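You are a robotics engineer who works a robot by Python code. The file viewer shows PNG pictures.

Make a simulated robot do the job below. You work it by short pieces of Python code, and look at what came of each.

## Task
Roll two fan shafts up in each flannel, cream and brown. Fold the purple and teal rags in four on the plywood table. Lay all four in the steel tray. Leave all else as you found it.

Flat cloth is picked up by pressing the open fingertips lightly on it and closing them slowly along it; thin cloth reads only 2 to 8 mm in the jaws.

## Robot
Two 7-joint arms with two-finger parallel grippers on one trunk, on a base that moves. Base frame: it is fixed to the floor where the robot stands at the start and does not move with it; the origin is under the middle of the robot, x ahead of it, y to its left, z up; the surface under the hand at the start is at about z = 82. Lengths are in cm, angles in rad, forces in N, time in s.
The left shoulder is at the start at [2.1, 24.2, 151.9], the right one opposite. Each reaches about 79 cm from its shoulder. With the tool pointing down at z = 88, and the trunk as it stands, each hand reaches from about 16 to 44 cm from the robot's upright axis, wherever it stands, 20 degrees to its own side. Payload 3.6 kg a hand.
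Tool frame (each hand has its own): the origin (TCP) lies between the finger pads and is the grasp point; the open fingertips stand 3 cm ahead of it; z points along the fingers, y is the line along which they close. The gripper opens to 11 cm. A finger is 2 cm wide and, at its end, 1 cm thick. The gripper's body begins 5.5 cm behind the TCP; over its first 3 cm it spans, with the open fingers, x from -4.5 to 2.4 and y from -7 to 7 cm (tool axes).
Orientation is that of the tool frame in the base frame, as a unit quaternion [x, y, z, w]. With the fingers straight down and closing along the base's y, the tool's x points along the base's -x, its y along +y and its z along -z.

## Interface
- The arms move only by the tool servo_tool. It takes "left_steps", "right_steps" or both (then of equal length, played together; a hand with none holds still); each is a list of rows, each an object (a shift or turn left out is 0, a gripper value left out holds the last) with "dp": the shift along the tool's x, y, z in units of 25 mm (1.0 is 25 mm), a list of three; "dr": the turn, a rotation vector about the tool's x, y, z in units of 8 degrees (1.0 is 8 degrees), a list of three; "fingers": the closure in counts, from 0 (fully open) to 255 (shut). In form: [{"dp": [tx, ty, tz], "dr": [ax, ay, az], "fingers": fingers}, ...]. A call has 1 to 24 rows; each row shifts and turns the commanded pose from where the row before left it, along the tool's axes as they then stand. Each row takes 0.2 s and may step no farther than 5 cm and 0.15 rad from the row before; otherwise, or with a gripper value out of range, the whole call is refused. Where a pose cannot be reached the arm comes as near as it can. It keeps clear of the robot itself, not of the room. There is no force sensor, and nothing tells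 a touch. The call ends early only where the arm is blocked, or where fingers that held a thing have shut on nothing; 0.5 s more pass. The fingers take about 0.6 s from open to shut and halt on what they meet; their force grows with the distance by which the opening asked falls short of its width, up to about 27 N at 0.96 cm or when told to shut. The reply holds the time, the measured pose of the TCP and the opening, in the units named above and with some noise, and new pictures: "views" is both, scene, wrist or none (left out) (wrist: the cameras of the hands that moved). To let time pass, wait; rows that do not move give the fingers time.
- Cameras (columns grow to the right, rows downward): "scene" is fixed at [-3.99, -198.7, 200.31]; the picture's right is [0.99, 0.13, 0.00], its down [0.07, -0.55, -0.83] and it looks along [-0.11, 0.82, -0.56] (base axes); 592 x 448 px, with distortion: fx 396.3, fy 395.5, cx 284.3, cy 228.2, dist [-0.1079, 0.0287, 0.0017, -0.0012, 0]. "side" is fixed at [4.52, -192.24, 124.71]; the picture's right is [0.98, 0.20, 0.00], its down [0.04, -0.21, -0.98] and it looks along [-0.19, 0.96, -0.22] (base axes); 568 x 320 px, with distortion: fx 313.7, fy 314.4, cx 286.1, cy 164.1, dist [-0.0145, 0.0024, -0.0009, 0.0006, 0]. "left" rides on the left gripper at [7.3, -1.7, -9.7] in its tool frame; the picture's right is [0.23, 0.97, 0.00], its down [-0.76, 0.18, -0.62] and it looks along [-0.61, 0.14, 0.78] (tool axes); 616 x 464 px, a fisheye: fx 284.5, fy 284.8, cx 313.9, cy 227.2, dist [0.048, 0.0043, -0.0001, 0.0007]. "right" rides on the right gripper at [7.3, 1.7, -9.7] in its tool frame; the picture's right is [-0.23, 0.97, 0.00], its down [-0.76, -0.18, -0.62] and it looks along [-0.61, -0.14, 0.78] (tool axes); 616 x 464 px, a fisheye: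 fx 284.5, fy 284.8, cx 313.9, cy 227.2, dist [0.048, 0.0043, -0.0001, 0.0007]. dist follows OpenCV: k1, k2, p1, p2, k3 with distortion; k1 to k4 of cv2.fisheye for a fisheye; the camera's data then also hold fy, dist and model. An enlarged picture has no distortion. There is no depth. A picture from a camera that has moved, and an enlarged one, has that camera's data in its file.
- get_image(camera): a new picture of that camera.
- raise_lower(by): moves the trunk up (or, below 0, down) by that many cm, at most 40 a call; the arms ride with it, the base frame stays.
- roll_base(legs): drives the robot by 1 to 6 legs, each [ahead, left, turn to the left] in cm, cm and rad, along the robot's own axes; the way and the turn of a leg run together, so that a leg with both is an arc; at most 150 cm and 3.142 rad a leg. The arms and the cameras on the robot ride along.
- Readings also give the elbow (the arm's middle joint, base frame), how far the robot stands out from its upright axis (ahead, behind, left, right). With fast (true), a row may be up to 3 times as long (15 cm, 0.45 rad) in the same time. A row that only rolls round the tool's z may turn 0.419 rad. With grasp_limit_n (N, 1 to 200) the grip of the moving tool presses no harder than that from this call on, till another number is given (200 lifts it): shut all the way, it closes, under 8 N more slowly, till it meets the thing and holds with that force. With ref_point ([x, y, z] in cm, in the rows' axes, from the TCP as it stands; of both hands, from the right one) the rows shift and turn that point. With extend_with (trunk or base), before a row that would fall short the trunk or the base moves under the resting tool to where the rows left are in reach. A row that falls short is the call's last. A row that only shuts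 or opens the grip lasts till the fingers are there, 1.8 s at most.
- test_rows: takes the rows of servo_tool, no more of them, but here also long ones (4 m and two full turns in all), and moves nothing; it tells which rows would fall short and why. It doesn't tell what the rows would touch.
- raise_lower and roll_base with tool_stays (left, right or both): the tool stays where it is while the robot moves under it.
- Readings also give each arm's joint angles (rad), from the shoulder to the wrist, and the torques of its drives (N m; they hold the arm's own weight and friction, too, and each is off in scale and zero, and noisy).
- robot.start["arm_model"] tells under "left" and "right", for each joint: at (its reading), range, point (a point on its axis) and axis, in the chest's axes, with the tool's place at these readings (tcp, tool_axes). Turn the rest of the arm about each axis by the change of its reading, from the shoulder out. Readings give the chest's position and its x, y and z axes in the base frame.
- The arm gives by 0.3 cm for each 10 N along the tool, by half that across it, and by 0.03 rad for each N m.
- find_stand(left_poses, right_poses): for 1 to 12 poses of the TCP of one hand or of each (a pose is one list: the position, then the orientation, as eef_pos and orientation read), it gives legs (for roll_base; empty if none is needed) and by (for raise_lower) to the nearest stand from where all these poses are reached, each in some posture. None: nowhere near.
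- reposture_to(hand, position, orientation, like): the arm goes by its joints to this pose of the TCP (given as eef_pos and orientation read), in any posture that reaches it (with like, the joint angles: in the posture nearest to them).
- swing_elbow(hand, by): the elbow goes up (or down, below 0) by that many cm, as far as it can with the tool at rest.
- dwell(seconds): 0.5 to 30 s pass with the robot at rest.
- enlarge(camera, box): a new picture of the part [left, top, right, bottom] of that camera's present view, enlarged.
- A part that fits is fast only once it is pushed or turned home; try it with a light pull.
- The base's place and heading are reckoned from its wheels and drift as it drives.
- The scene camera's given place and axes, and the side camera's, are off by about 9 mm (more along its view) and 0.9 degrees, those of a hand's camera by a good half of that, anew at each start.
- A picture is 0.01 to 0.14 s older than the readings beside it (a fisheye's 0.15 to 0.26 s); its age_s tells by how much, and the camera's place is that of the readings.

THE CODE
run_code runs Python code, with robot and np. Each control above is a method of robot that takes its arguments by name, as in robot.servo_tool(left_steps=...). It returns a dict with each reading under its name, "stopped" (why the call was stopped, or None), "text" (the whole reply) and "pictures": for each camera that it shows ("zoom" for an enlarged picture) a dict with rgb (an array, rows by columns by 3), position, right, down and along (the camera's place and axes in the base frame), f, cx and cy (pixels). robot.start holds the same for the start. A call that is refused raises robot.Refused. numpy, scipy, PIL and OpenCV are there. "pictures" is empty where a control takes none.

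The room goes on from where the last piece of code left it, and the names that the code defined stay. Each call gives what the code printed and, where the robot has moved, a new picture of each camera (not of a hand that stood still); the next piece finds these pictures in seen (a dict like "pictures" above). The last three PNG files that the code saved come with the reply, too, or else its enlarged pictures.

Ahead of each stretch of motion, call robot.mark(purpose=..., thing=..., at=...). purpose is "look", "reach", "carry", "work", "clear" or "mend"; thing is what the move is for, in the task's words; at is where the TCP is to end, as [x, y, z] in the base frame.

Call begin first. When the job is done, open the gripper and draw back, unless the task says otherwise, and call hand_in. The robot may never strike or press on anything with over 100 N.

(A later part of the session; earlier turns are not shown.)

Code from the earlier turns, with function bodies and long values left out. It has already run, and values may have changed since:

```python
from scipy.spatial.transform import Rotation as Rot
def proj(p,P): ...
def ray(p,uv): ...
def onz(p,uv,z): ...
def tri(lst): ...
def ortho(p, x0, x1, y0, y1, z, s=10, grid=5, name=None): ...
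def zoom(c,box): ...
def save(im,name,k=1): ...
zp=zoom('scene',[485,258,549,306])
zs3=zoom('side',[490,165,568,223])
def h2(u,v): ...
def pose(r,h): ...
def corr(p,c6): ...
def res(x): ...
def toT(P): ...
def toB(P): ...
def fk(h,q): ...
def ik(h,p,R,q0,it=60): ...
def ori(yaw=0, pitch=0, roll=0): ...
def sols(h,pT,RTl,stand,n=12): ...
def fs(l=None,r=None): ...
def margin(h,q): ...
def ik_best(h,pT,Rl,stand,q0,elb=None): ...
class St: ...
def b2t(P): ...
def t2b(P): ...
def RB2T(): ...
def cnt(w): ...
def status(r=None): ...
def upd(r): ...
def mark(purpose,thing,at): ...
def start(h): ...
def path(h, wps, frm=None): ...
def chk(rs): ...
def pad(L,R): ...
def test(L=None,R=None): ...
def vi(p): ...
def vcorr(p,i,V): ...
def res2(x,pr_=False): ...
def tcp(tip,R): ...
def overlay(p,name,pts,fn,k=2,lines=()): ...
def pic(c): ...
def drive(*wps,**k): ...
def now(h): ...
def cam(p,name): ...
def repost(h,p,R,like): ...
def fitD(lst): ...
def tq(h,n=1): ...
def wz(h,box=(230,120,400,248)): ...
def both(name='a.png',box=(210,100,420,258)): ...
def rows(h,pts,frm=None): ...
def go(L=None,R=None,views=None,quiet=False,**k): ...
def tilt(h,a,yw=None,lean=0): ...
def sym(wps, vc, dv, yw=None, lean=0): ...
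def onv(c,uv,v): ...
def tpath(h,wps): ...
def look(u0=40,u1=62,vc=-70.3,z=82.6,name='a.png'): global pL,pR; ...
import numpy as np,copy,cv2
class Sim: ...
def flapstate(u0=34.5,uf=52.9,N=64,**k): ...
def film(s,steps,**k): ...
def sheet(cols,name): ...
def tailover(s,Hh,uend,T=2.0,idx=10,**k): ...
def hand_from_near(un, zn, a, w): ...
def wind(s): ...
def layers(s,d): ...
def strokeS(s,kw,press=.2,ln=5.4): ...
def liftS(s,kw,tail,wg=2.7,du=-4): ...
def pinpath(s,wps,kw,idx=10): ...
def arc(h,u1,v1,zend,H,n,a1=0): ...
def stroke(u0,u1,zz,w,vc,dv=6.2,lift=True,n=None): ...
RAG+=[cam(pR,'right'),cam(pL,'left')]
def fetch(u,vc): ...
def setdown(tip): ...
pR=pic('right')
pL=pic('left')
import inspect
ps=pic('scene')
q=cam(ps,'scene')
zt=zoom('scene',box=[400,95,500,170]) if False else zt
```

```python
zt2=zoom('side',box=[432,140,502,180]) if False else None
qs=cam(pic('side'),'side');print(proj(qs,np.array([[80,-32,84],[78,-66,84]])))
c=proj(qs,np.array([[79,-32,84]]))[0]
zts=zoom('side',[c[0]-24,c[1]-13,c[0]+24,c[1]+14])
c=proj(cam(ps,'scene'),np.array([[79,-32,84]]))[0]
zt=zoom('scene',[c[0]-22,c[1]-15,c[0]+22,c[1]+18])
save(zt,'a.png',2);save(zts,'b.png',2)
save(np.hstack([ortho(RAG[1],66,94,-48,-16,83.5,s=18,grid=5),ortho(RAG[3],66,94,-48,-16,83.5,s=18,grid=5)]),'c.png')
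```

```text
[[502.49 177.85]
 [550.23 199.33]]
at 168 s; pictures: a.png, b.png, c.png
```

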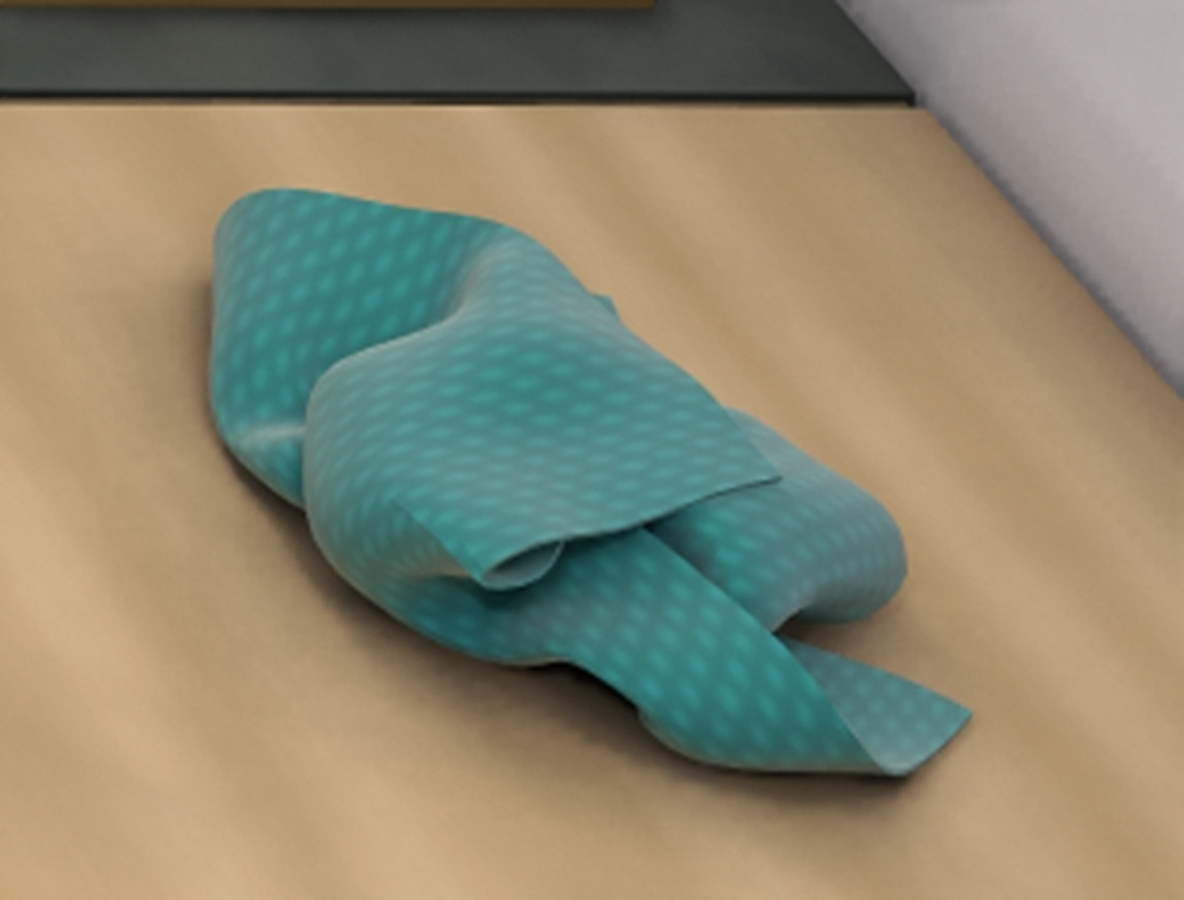

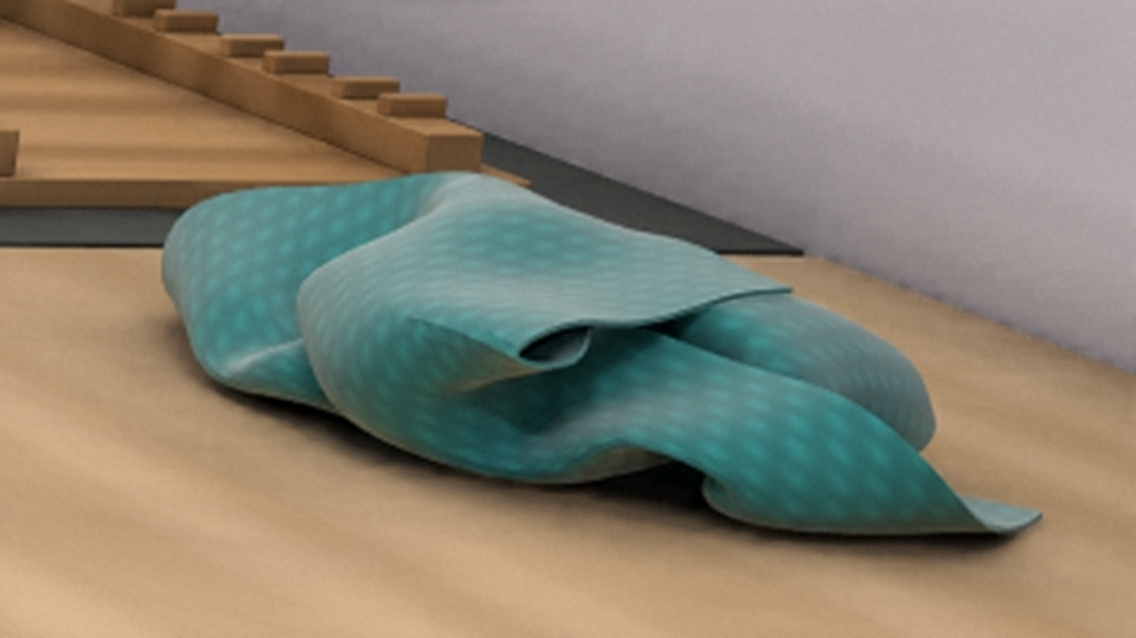

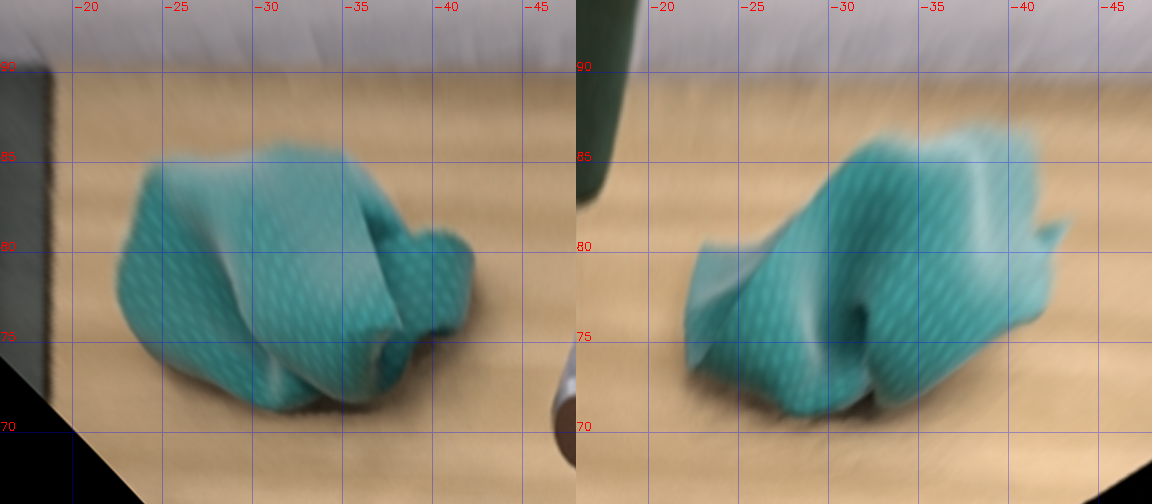

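```python
A=cam(zt,'scene');B=cam(zts,'side')
pts={'b':((778,480),(792,290)),'loop':((485,580),(520,357)),'loop2':((562,545),(590,332)),'a':((972,713),(1042,513)),'a2':((895,773),(1000,533)),'crease':((395,500),(412,318)),'top':((490,228),(455,175))}
for k,(a,b) in pts.items():
    print(k,tri([(A,h2(*a)),(B,h2(*b))]))
```

```text
b (array([ 79.94, -37.06,  86.14]), [0.04, 0.04])
loop (array([ 73.32, -39.13,  85.16]), [0.0, 0.0])
loop2 (array([ 75.08, -38.46,  85.54]), [0.01, 0.01])
a (array([ 84.05, -39.47,  82.04]), [0.05, 0.05])
a2 (array([ 81.37, -41.92,  82.32]), [0.18, 0.18])
crease (array([ 72.59, -36.6 ,  85.32]), [0.02, 0.02])
top (array([ 77.88, -28.59,  86.56]), [0.17, 0.17])
at 168 s; pictures: none, as the robot has not moved
```

```python
for yw,pt in[(17,30),(17,35),(17,40),(30,40),(30,45),(40,50)]:
    Rb=ori(yw,pt)
    R=tpath('right',[(3,(38,-39.5,90),tilt('right',0),None),(12,(70,-40,95),Rb,5),(4,(79.6,-36.5,85.2),Rb,None)])
    print(yw,pt,end=': ');test(None,R)
```

```text
17 30: right 19 (np.float64(4.22), np.float64(0.111)) right hand would fall short: row 19 (row 19: the arm is stretched; short by 1.1 cm and 0.0 rad; the last pose is in reach with the trunk moved by -15.0 cm; with extend_with the robot looks for a place from which the rows are in reach)
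17 35: right 19 (np.float64(4.22), np.float64(0.114)) every row is in reach
17 40: right 19 (np.float64(4.22), np.float64(0.117)) every row is in reach
30 40: right 19 (np.float64(4.22), np.float64(0.101)) every row is in reach
30 45: right 19 (np.float64(4.22), np.float64(0.105)) every row is in reach
40 50: right 19 (np.float64(4.22), np.float64(0.099)) every row is in reach
at 168 s; pictures: scene, side
```

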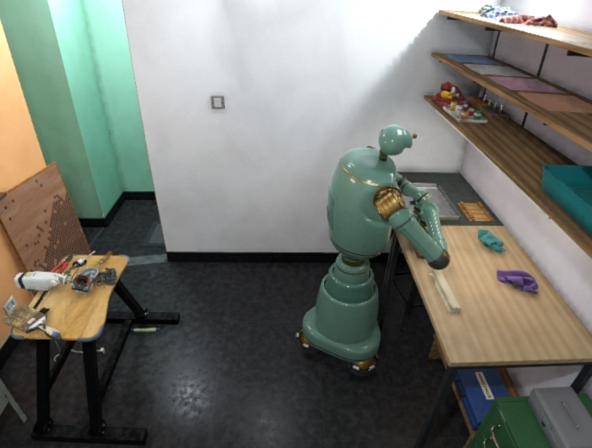

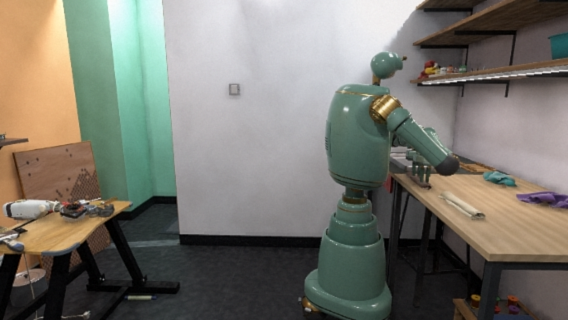

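```python
def orn(psi,theta,phi):
    return Rot.from_euler('z',psi,degrees=True)*Rot.from_euler('y',-theta,degrees=True)*Rot.from_euler('z',phi,degrees=True)*Rot.from_quat([0,1,0,0])
for o in[(45,60,70),(55,60,80),(65,60,80),(75,60,80),(60,50,60)]:
    Rb=orn(*o)
    R=tpath('right',[(3,(38,-39.5,90),tilt('right',0),None),(11,(69,-44,95),orn(35,42,55),5),(6,(78.8,-36.2,85.4),Rb,None)])
    print(o,end=': ');test(None,R)
```

```text
(45, 60, 70): right 20 (np.float64(3.7), np.float64(0.084)) every row is in reach
(55, 60, 80): right 20 (np.float64(3.7), np.float64(0.129)) every row is in reach
(65, 60, 80): right 20 (np.float64(3.7), np.float64(0.153)) right hand would fall short: row 20 (row 20: the arm is stretched; short by 2.1 cm and 0.087 rad; the last pose is in reach with the trunk moved by -15.0 cm; with extend_with the robot looks for a place from which the rows are in reach)
(75, 60, 80): right 20 (np.float64(3.7), np.float64(0.179)) right hand would fall short: row 19, 20 (row 19: the arm is stretched; short by 0.8 cm and 0.052 rad; the last pose is in reach with the trunk moved by -20.0 cm; with extend_with the robot looks for a place from which the rows are in reach)
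(60, 50, 60): right 20 (np.float64(3.7), np.float64(0.087)) right hand would fall short: row 20 (row 20: the arm is stretched; short by 1.1 cm and 0.035 rad; the last pose is in reach with the trunk moved by -10.0 cm; with extend_with the robot looks for a place from which the rows are in reach)
at 168 s; pictures: scene, side
```

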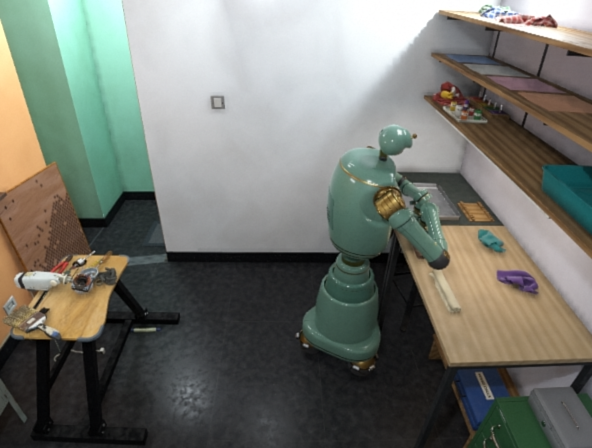

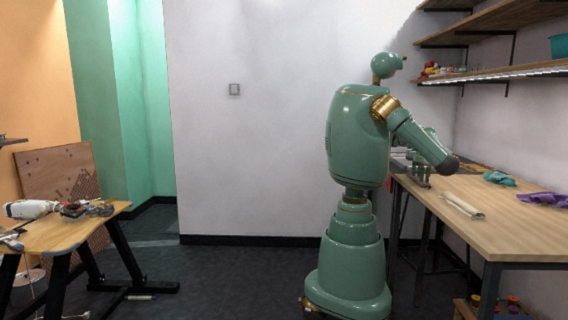

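```python
R=tpath('right',[(3,(38.3,-39.6,89.5),tilt('right',2),None),(11,(71,-45,93),orn(45,52,80),4)])
L=tpath('left',[(3,(38.7,-27,89.5),tilt('left',2),None),(11,(56,-17,98),orn(-10,30,-85),5)])
test(L,R)
mark('reach','teal rag',R[-1][0])
go(L,R);status()
pR=pic('right');pL=pic('left');save(np.hstack([pL['rgb'],pR['rgb']]),'a.png')
```

```text
left 14 (np.float64(2.93), np.float64(0.045)) right 14 (np.float64(5.06), np.float64(0.098)) every row is in reach
Traceback (most recent call last):
  File "code86", line 5, in <module>
    go(L,R);status()
    ~~^^^^^
  File "code31", line 13, in go
    a,b=chk(rows(h,P));assert k.get('fast') or (a<=5 and b<=.15),(h,a,b)
                              ^^^^^^^^^^^^^^^^^^^^^^^^^^^^^^^^^^
AssertionError: ('right', np.float64(5.06), np.float64(0.098))
at 168 s; pictures: scene, side
```

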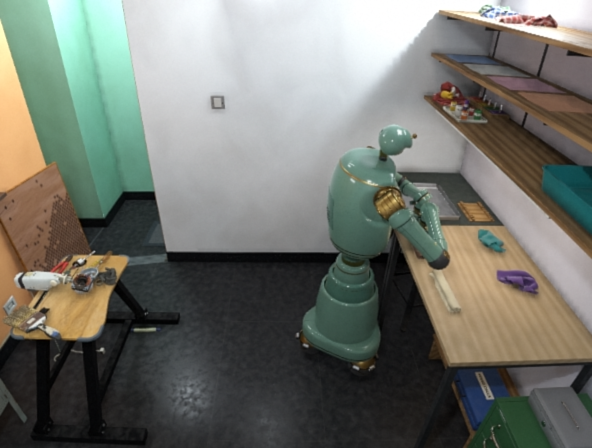

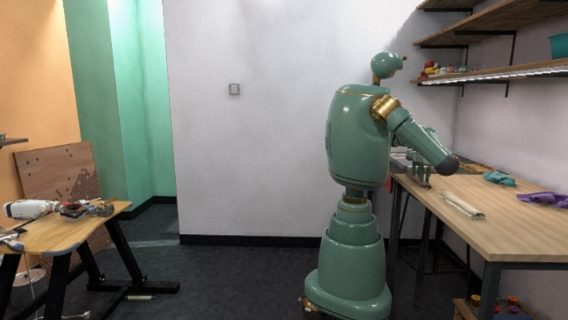

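```python
R=tpath('right',[(3,(38.3,-39.6,89.5),tilt('right',2),None),(12,(71,-45,93),orn(45,52,80),4)])
L=tpath('left',[(3,(38.7,-27,89.5),tilt('left',2),None),(12,(56,-17,98),orn(-10,30,-85),5)])
mark('reach','teal rag',R[-1][0])
go(L,R);status()
pR=pic('right');pL=pic('left');save(np.hstack([pL['rgb'],pR['rgb']]),'a.png')
```

```text
left err [ 0.03  0.08 -0.07] 0.1 w 5.03
right err [ 0.04 -0.07 -0.03] 0.3 w 4.1
left [ 54.55 -16.66 100.53] z [ 0.49 -0.09 -0.86] y [ 0.86 -0.06  0.5 ] w 5.03 q [ 0.95  0.62 -0.71  2.18  1.59 -2.3   0.17] tq [11.45  1.57  5.34  1.81 -0.59 -0.05  0.06] elb [ 33.   7. 102.]
right [ 69.37 -46.75  94.82] z [ 0.55  0.56 -0.62] y [-0.55 -0.3  -0.77] w 4.1 q [ 0.85  0.39 -0.51  1.5   1.29 -1.28 -1.36] tq [15.23  2.39  4.41  5.76  0.12  0.79  0.03] elb [ 33. -68.  98.]
base [  5.21 -33.7 ] -0.003 chest [ 10.52 -33.69 119.13] [ 0.98  0.13 -0.14] stopped None t 172.0
at 172 s; pictures: scene, right, left, side, a.png
```

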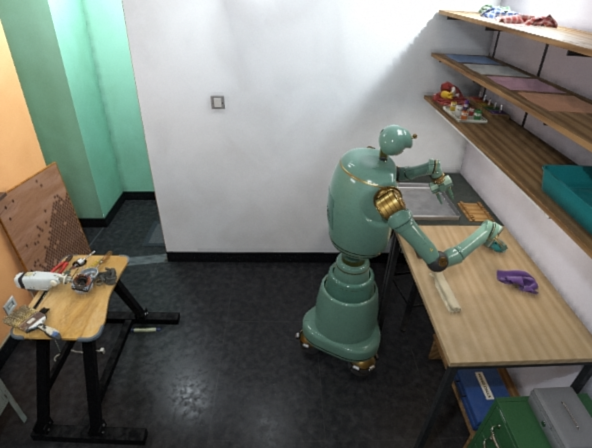

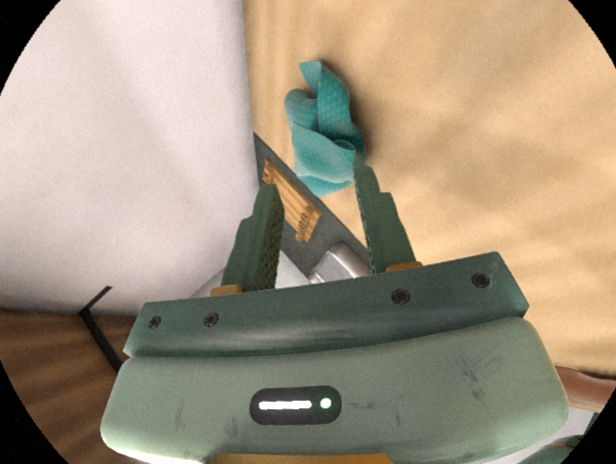

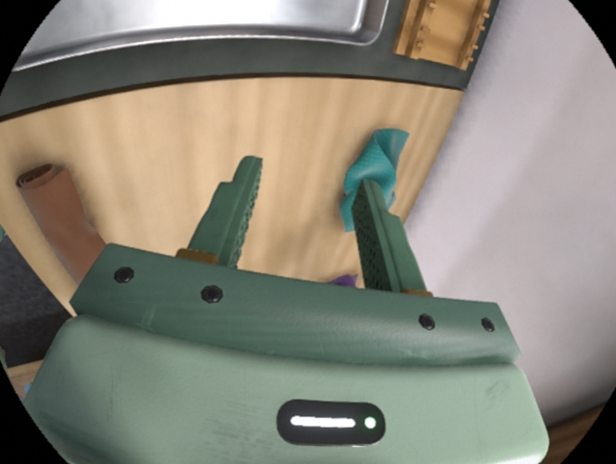

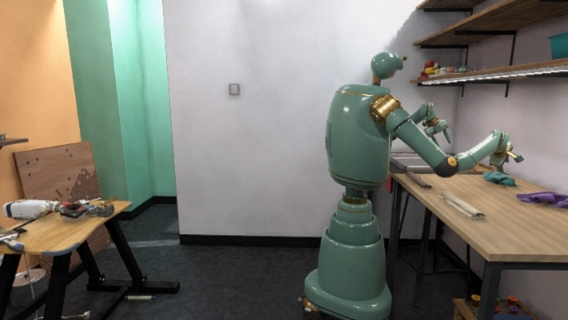

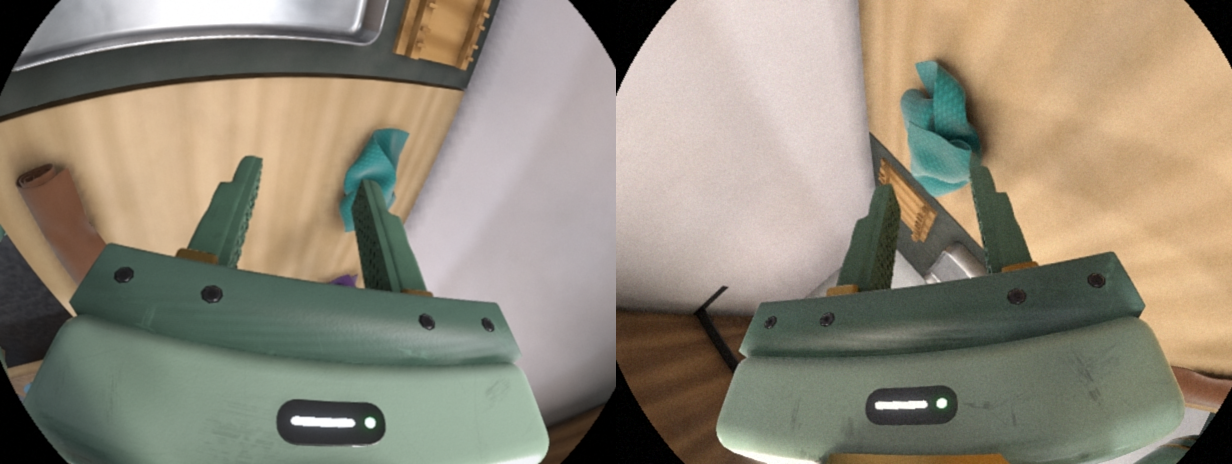

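```python
zr=zoom('right',[240,50,410,205]);zl=zoom('left',[310,115,450,240])
save(zr,'a.png',2);save(zl,'b.png',2);print(zr['rgb'].shape,zl['rgb'].shape)
zb=zoom('left',[0,145,140,290]);save(zb,'c.png',1.5)
```

```text
(616, 616, 3) (616, 616, 3)
at 172 s; pictures: a.png, b.png, c.png
```

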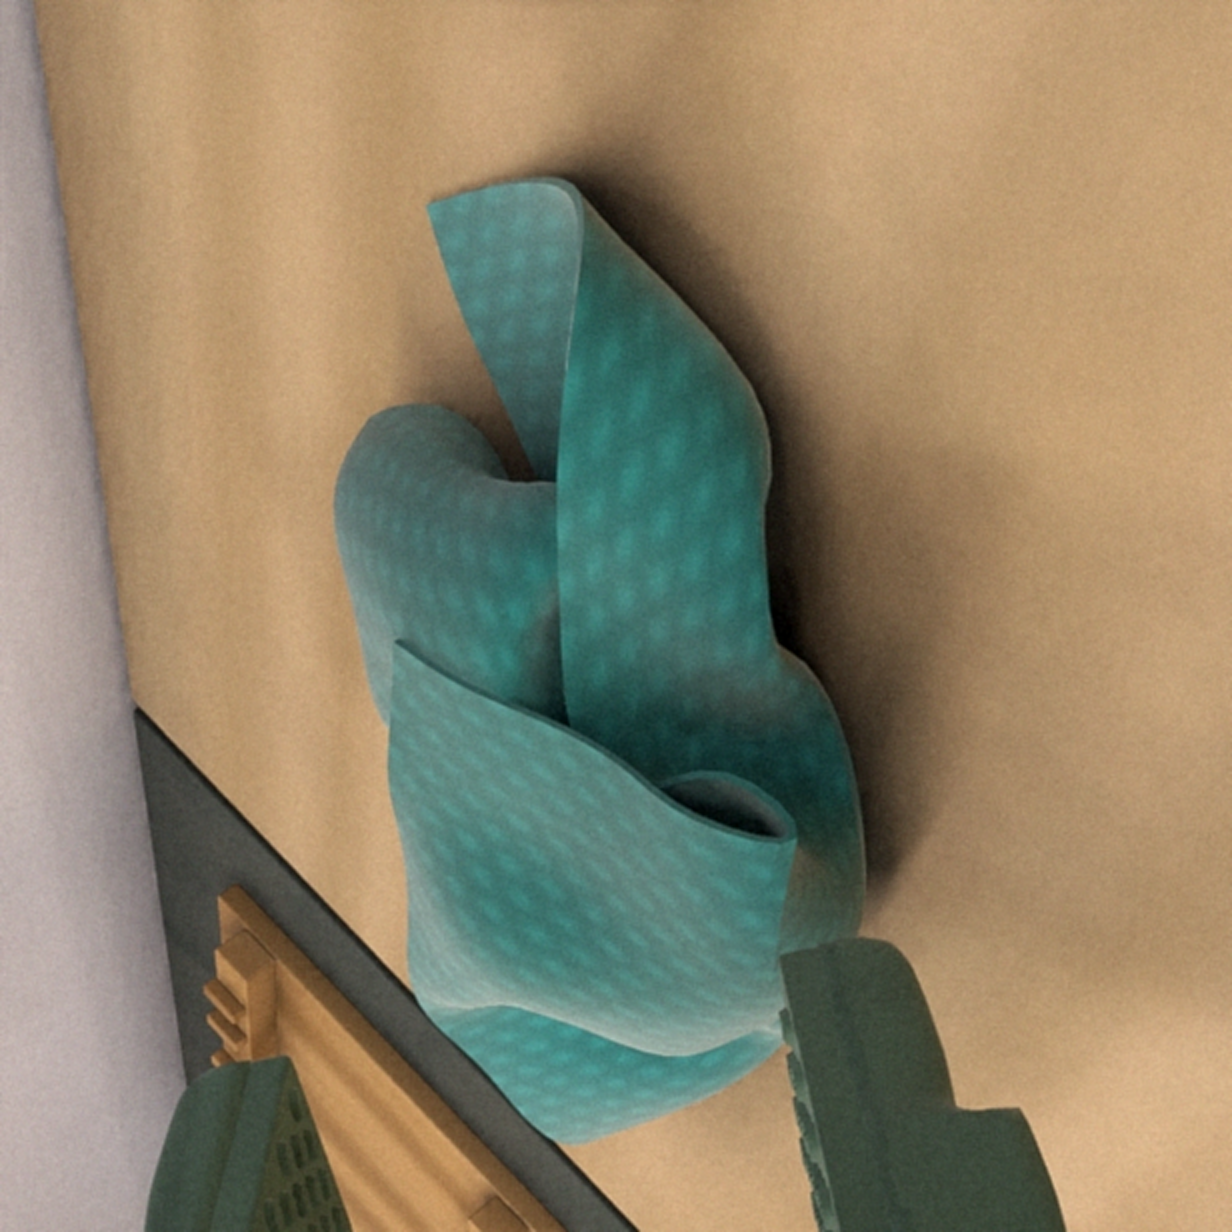

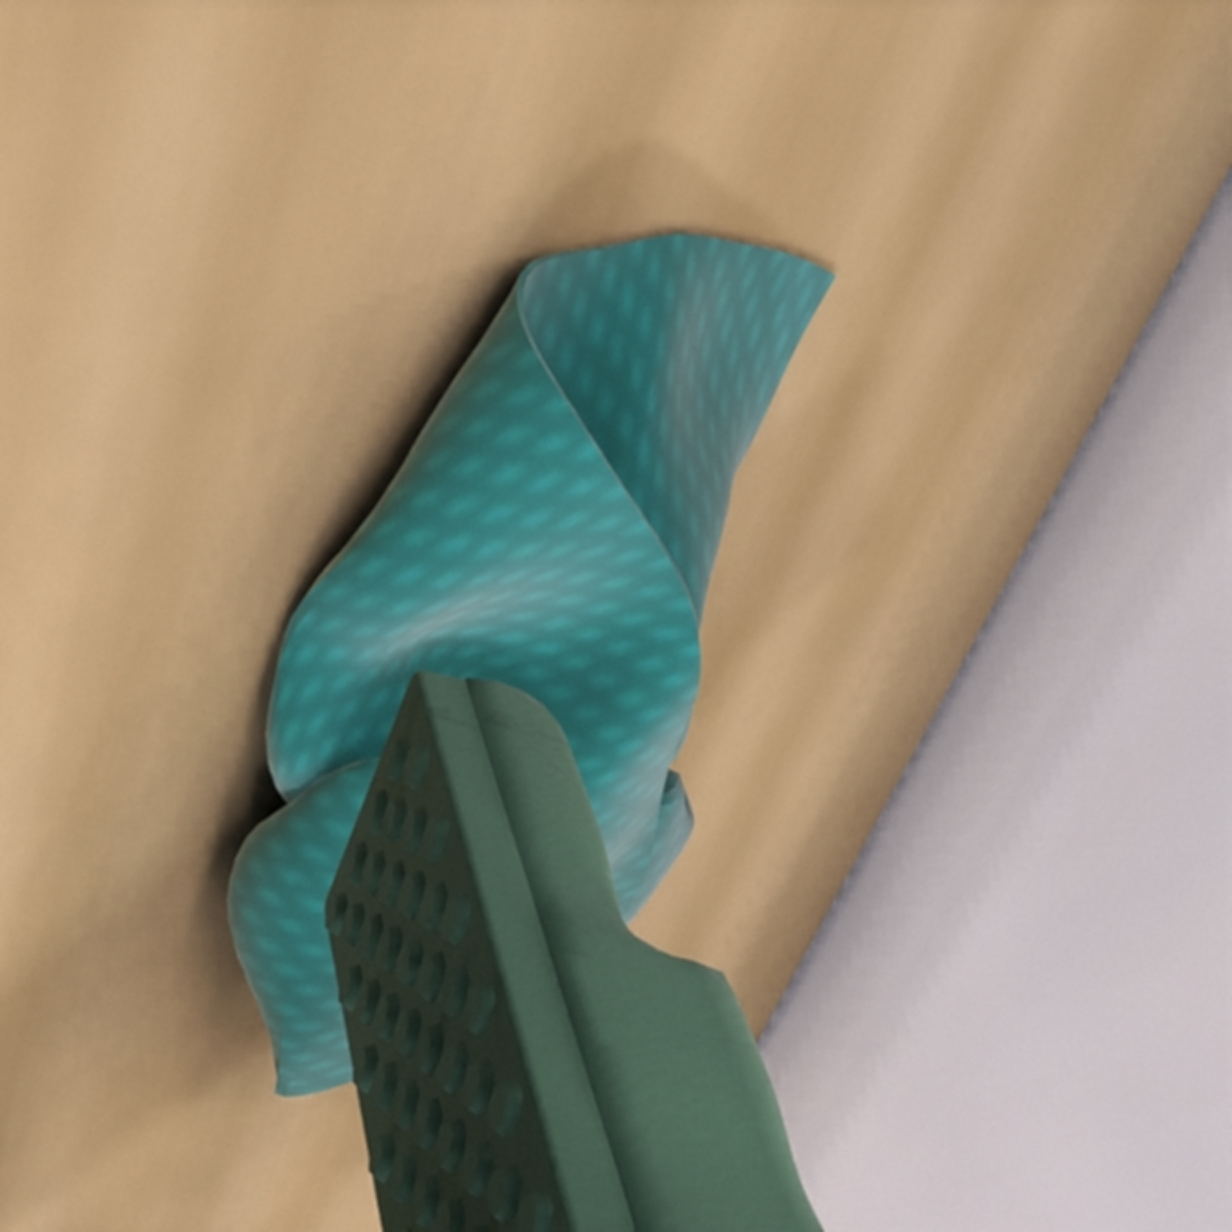

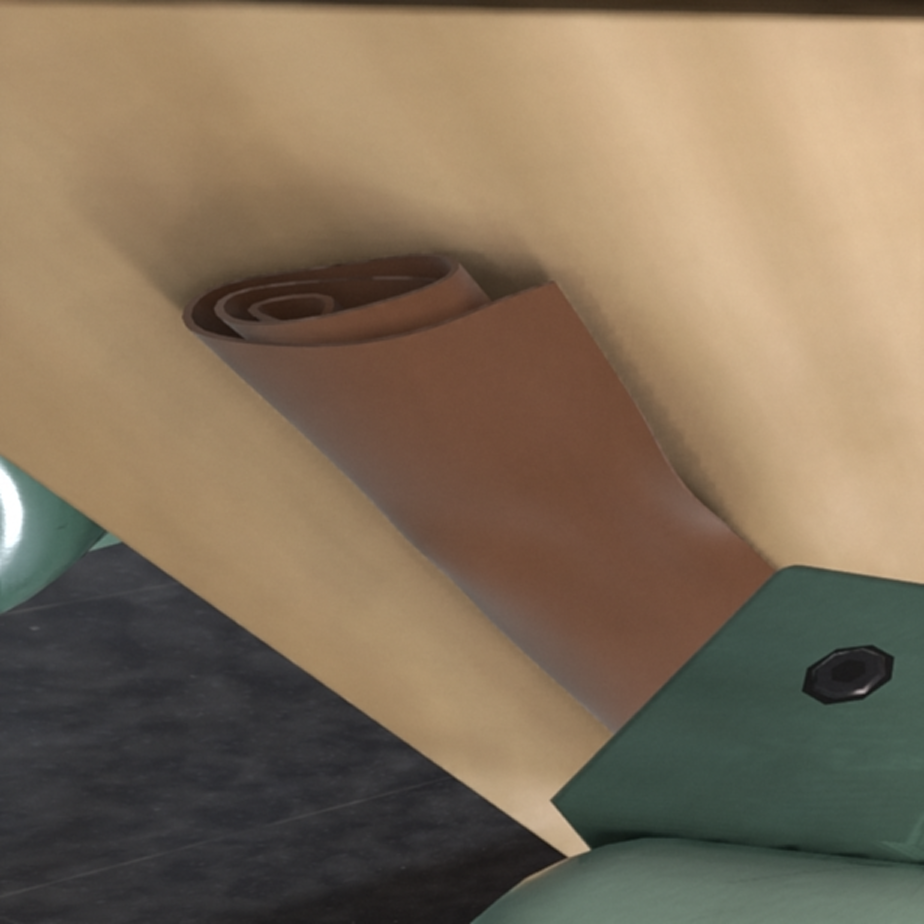

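```python
Zr=cam(zr,'right');Zl=cam(zl,'left')
def T3(*a): 
    r=tri([(c,h2(*uv)) for c,uv in a]);return np.round(r[0],2),r[1]
print('b',T3((Zr,(399,641)),(A,(778,480)),(B,(792,290))),T3((Zr,(399,641)),(Zl,(676,772))))
print('loop',T3((Zr,(795,838)),(A,(485,580)),(B,(520,357))),T3((Zr,(795,838)),(Zl,(278,1092))))
print('a',T3((Zr,(429,207)),(A,(972,713)),(B,(1042,513))))
print('c',onz(Zl,h2(834,274),82.0),onz(A,h2(610,297),82.0))
save(np.hstack([ortho(Zr,70,88,-45,-27,86.1,s=32,grid=1),ortho(A,70,88,-45,-27,86.1,s=32,grid=1)]),'a.png')
save(np.hstack([ortho(Zr,70,88,-45,-27,84.5,s=32,grid=1),ortho(A,70,88,-45,-27,84.5,s=32,grid=1)]),'b.png')
```

```text
b (array([ 79.9 , -37.09,  86.16]), [0.03, 0.02, 0.05]) (array([ 82.06, -33.18,  84.06]), [0.11, 0.11])
loop (array([ 73.19, -39.29,  85.24]), [0.05, 0.04, 0.05]) (array([ 73.32, -38.71,  84.9 ]), [0.03, 0.03])
a (array([ 84.12, -39.29,  81.98]), [0.09, 0.05, 0.09])
c [[ 83.25 -23.68  82.  ]] [[ 83.48 -24.41  82.  ]]
at 172 s; pictures: a.png, b.png
```

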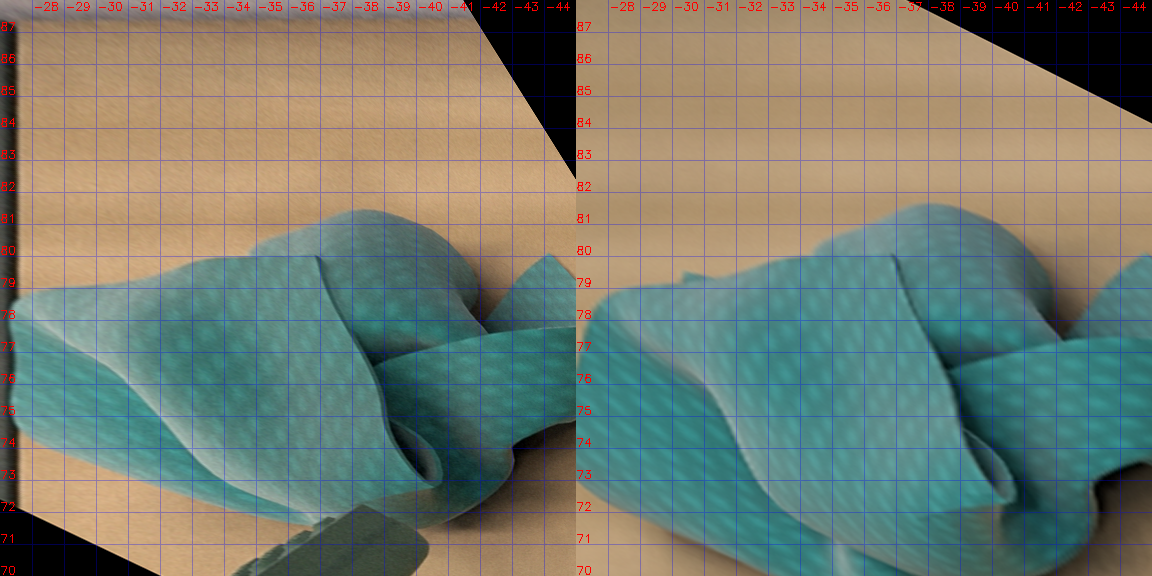

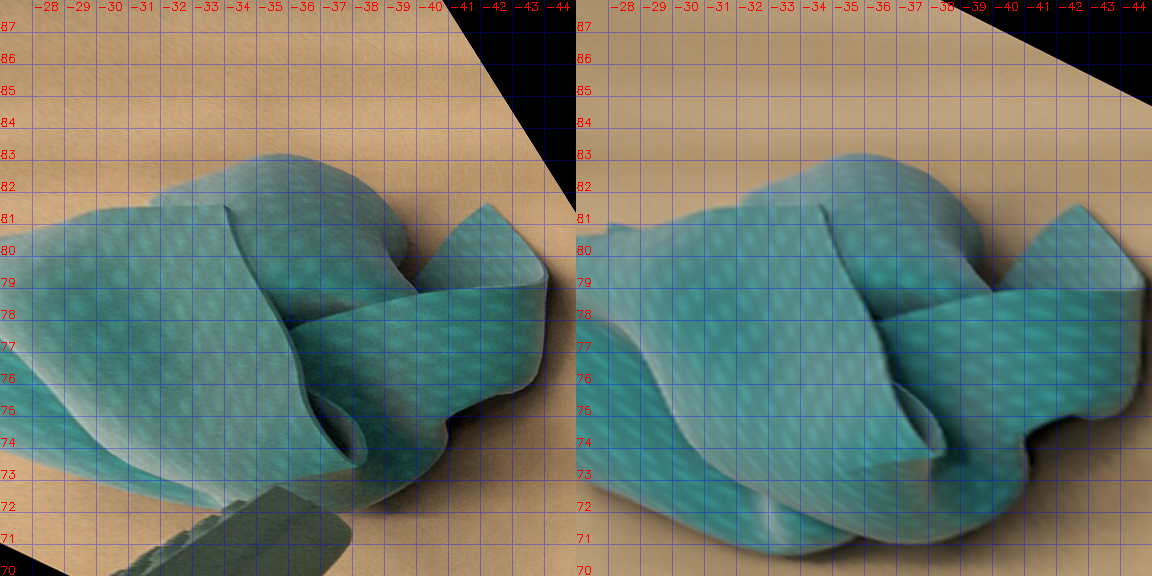

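```python
def curve(c1,P1,c2,P2):
    P2=np.array(P2,float);t=np.linspace(0,len(P2)-1,200);Q=np.stack([np.interp(t,range(len(P2)),P2[:,i]) for i in(0,1)],1)
    out=[]
    for a in P1:
        best=min(((tri([(c1,h2(*a)),(c2,h2(*b))])) for b in Q),key=lambda r:sum(r[1]))
        out.append(best[0]);print(a,np.round(best[0],2),best[1])
    return np.array(out)
print('a strip edge')
curve(Zr,[(566,715),(560,620),(556,500),(566,400),(578,300),(580,210)],B,[(640,328),(700,350),(760,372),(830,390),(880,420),(920,460),(960,505),(1000,533)])
print('b edge')
curve(Zr,[(440,670),(500,700),(570,727),(620,762),(680,808)],B,[(792,290),(740,296),(700,308),(660,323),(600,325),(560,330),(520,357)])
print('lump top')
curve(B,[(700,312),(760,300),(830,320),(880,345)],Zr,[(390,725),(360,630),(338,540),(335,480),(365,420)]);
```

```text
a strip edge
(566, 715) [ 77.3  -37.26  85.17] [0.01, 0.01]
(560, 620) [ 77.91 -38.6   84.99] [0.01, 0.01]
(556, 500) [ 78.4  -40.46  84.98] [0.01, 0.01]
(566, 400) [ 78.72 -41.73  84.75] [0.0, 0.0]
(578, 300) [ 79.41 -42.29  84.01] [0.0, 0.0]
(580, 210) [ 80.44 -42.29  83.  ] [0.0, 0.0]
b edge
(440, 670) [ 79.11 -37.1   86.03] [0.0, 0.0]
(500, 700) [ 78.04 -37.4   85.85] [0.0, 0.0]
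(570, 727) [ 76.91 -37.78  85.58] [0.0, 0.0]
(620, 762) [ 75.89 -38.17  85.64] [0.0, 0.0]
(680, 808) [ 74.78 -38.29  85.56] [0.0, 0.0]
lump top
(700, 312) [ 81.95 -31.38  84.2 ] [0.0, 0.0]
(760, 300) [ 81.45 -33.95  85.13] [0.0, 0.0]
(830, 320) [ 82.23 -35.04  84.98] [0.0, 0.0]
(880, 345) [ 83.04 -35.49  84.56] [0.0, 0.0]
at 172 s; pictures: none, as the robot has not moved
```

```python
Rb=orn(55,64,90);nb=-Rb.apply([0,1,0]);nb*=np.sign(nb[2]);print(nb)
W0=3.4
def Fp(F,w=W0,n=None): return np.array(F,float)+(nb if n is None else n)*w/2
R=tpath('right',[(5,Fp((78.2,-41.6,87.2)),Rb,W0),(3,Fp((79.9,-39.4,85.45)),Rb,None)])
test(None,R+tpath('right',[(1,Fp((79.7,-35.5,85.6)),Rb,None)]))
p=R[-1][0];print('body low',[np.round(p+Rb.apply([x,y,-5.5]),1) for x in(-4.5,2.4) for y in(-7,7)])
```

```text
[0.25 0.36 0.9 ]
right 9 (np.float64(3.91), np.float64(0.074)) right hand would fall short: row 8 (row 8: the arm is stretched; short by 0.6 cm and 0.0 rad; the last pose is in reach with the trunk moved by -10.0 cm; with extend_with the robot looks for a place from which the rows are in reach)
body low [array([ 74., -40.,  97.]), array([ 70.5, -45. ,  84.4]), array([ 79.7, -43.9,  97. ]), array([ 76.2, -48.9,  84.4])]
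at 172 s; pictures: scene, side
```

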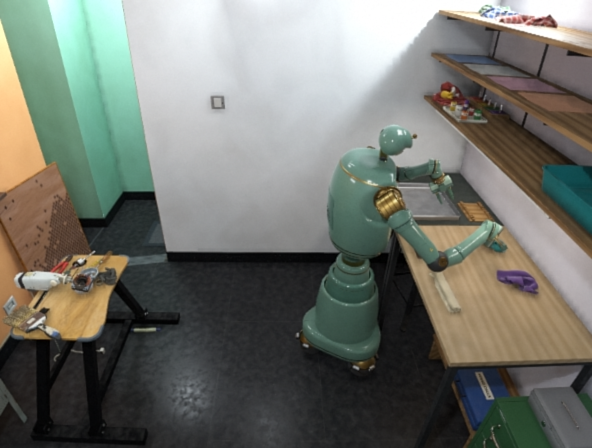

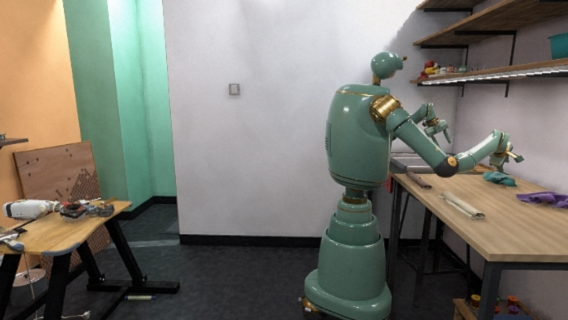

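```python
for o in[(50,64,90),(48,66,90),(45,66,90)]:
    Rb=orn(*o);nb=-Rb.apply([0,1,0]);nb*=np.sign(nb[2])
    R=tpath('right',[(5,Fp((78.2,-41.6,87.2)),Rb,W0),(3,Fp((79.9,-39.4,85.45)),Rb,None),(3,Fp((79.7,-35.5,85.6)),Rb,None)])
    print(o,end=' ');test(None,R)
```

```text
(50, 64, 90) right 11 (np.float64(2.41), np.float64(0.063)) every row is in reach
(48, 66, 90) right 11 (np.float64(2.39), np.float64(0.064)) every row is in reach
(45, 66, 90) right 11 (np.float64(2.38), np.float64(0.06)) every row is in reach
at 172 s; pictures: scene, side
```

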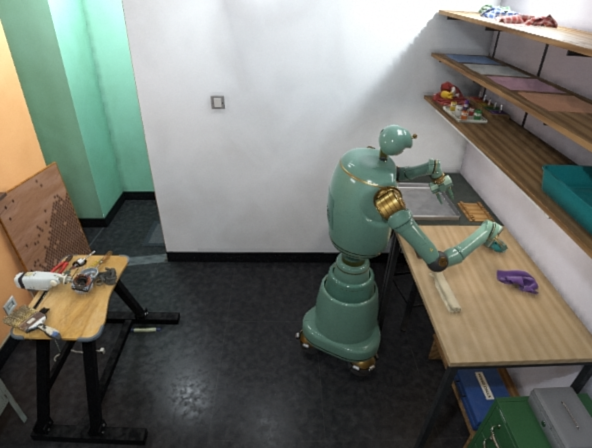

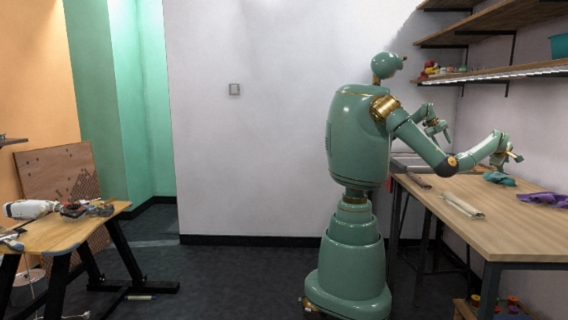

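```python
Rb=orn(50,65,100);nb=-Rb.apply([0,1,0]);nb*=np.sign(nb[2]);print(nb)
R=tpath('right',[(4,Fp((77.8,-41.8,87.4)),Rb,W0),(3,Fp((79.7,-39.3,85.5)),Rb,None)])
R2=tpath('right',[(4,Fp((77.8,-41.8,87.4)),Rb,W0),(3,Fp((79.7,-39.3,85.5)),Rb,None),(3,Fp((79.7,-35.5,85.6)),Rb,None)])
t=robot.test_rows(right_steps=rows('right',R2))['text'];print(t)
if 'every row' in t:
    mark('reach','teal rag',R2[-1][0]);go(None,R);status()
    zr=zoom('right',[250,120,410,250]);save(zr,'a.png',1.5)
    c=proj(qs,np.array([[79,-36,85]]))[0]
    zts=zoom('side',[c[0]-24,c[1]-13,c[0]+24,c[1]+14]);save(zts,'b.png',2)
```

```text
[0.13 0.43 0.89]
every row is in reach
right err [ 0.02 -0.01 -0.05] 0.2 w 3.41
left [ 54.57 -16.67 100.52] z [ 0.49 -0.09 -0.86] y [ 0.86 -0.06  0.5 ] w 5.03 q [ 0.95  0.62 -0.71  2.18  1.59 -2.3   0.17] tq [10.64  1.66  5.4   1.4  -0.55 -0.01  0.02] elb [ 33.   7. 102.]
right [ 78.2  -40.67  88.24] z [ 0.58  0.69 -0.42] y [-0.14 -0.43 -0.89] w 3.41 q [ 1.07  0.04 -0.41  0.6   1.59 -0.86 -2.72] tq [17.79  1.1   1.32  6.93  0.4   0.57  0.04] elb [ 39. -58. 102.]
base [  5.21 -33.7 ] -0.003 chest [ 10.54 -33.68 119.13] [ 0.98  0.13 -0.14] stopped None t 173.8
at 174 s; pictures: scene, right, side, a.png, b.png
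```

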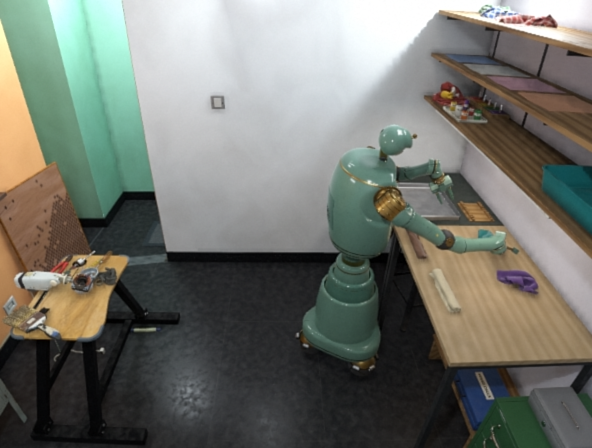

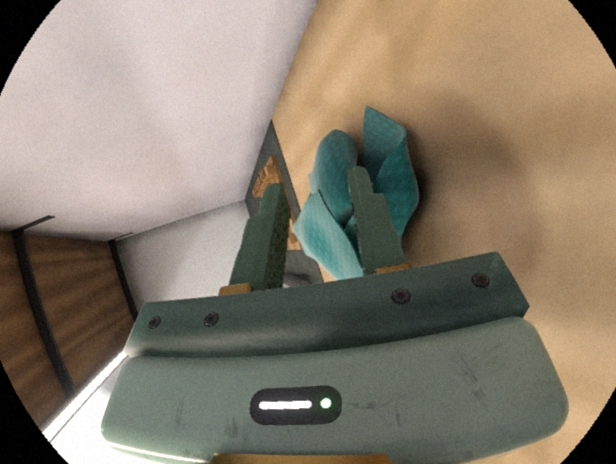

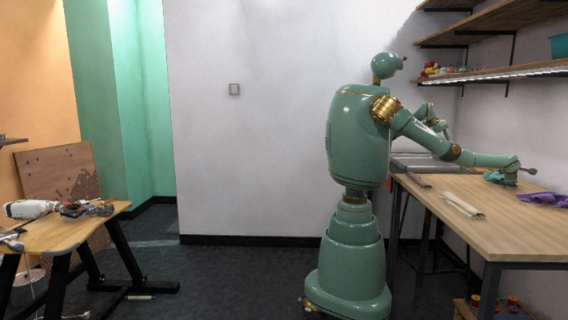

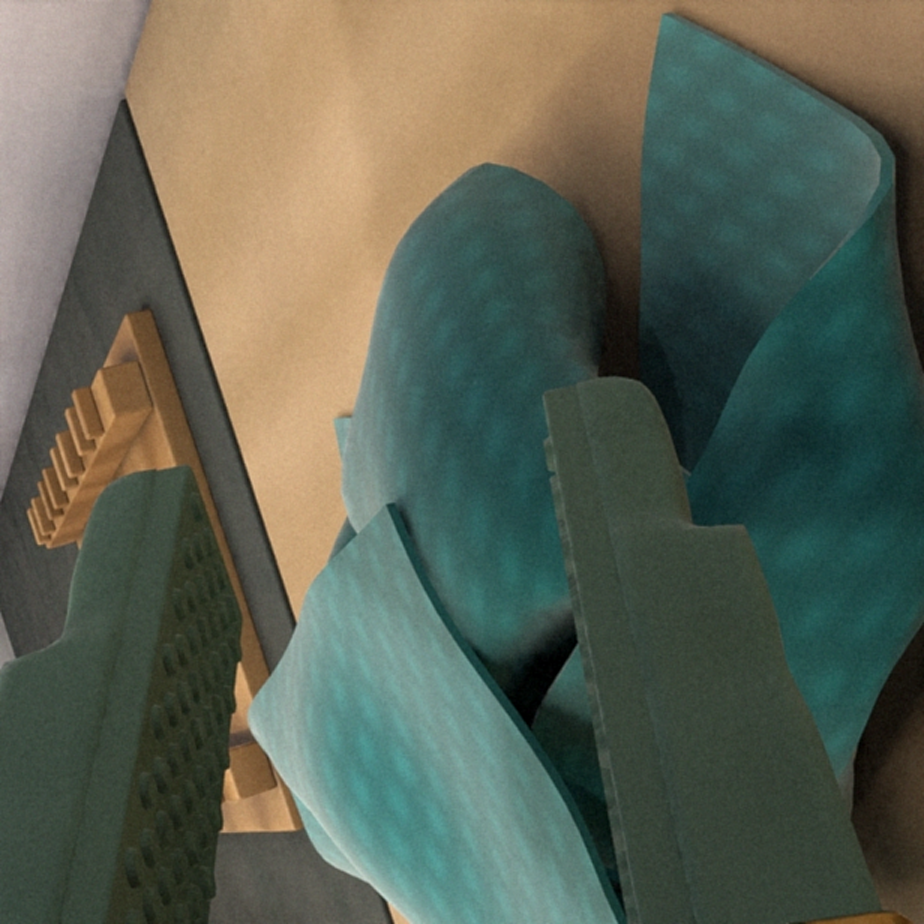

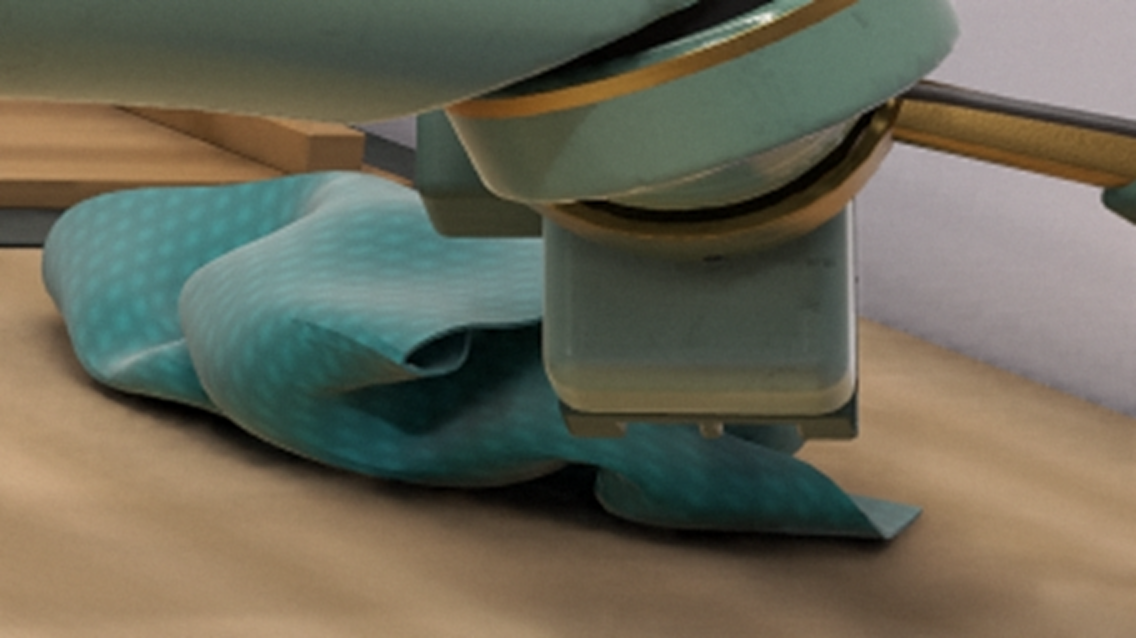

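```python
F3=np.array([79.7,-35.5,85.65])
R=tpath('right',[(2,Fp((79.9,-37.1,85.45)),Rb,None),(2,Fp(F3),Rb,None),(4,F3+nb*.7,Rb,0)])
mark('reach','teal rag',R[-1][0]);go(None,R)
zr=zoom('right',[250,120,410,250]);save(zr,'a.png',1.5)
```

```text
right err [-0.    0.05 -0.07] 0.4 w 0.18
at 177 s; pictures: scene, right, side, a.png
```

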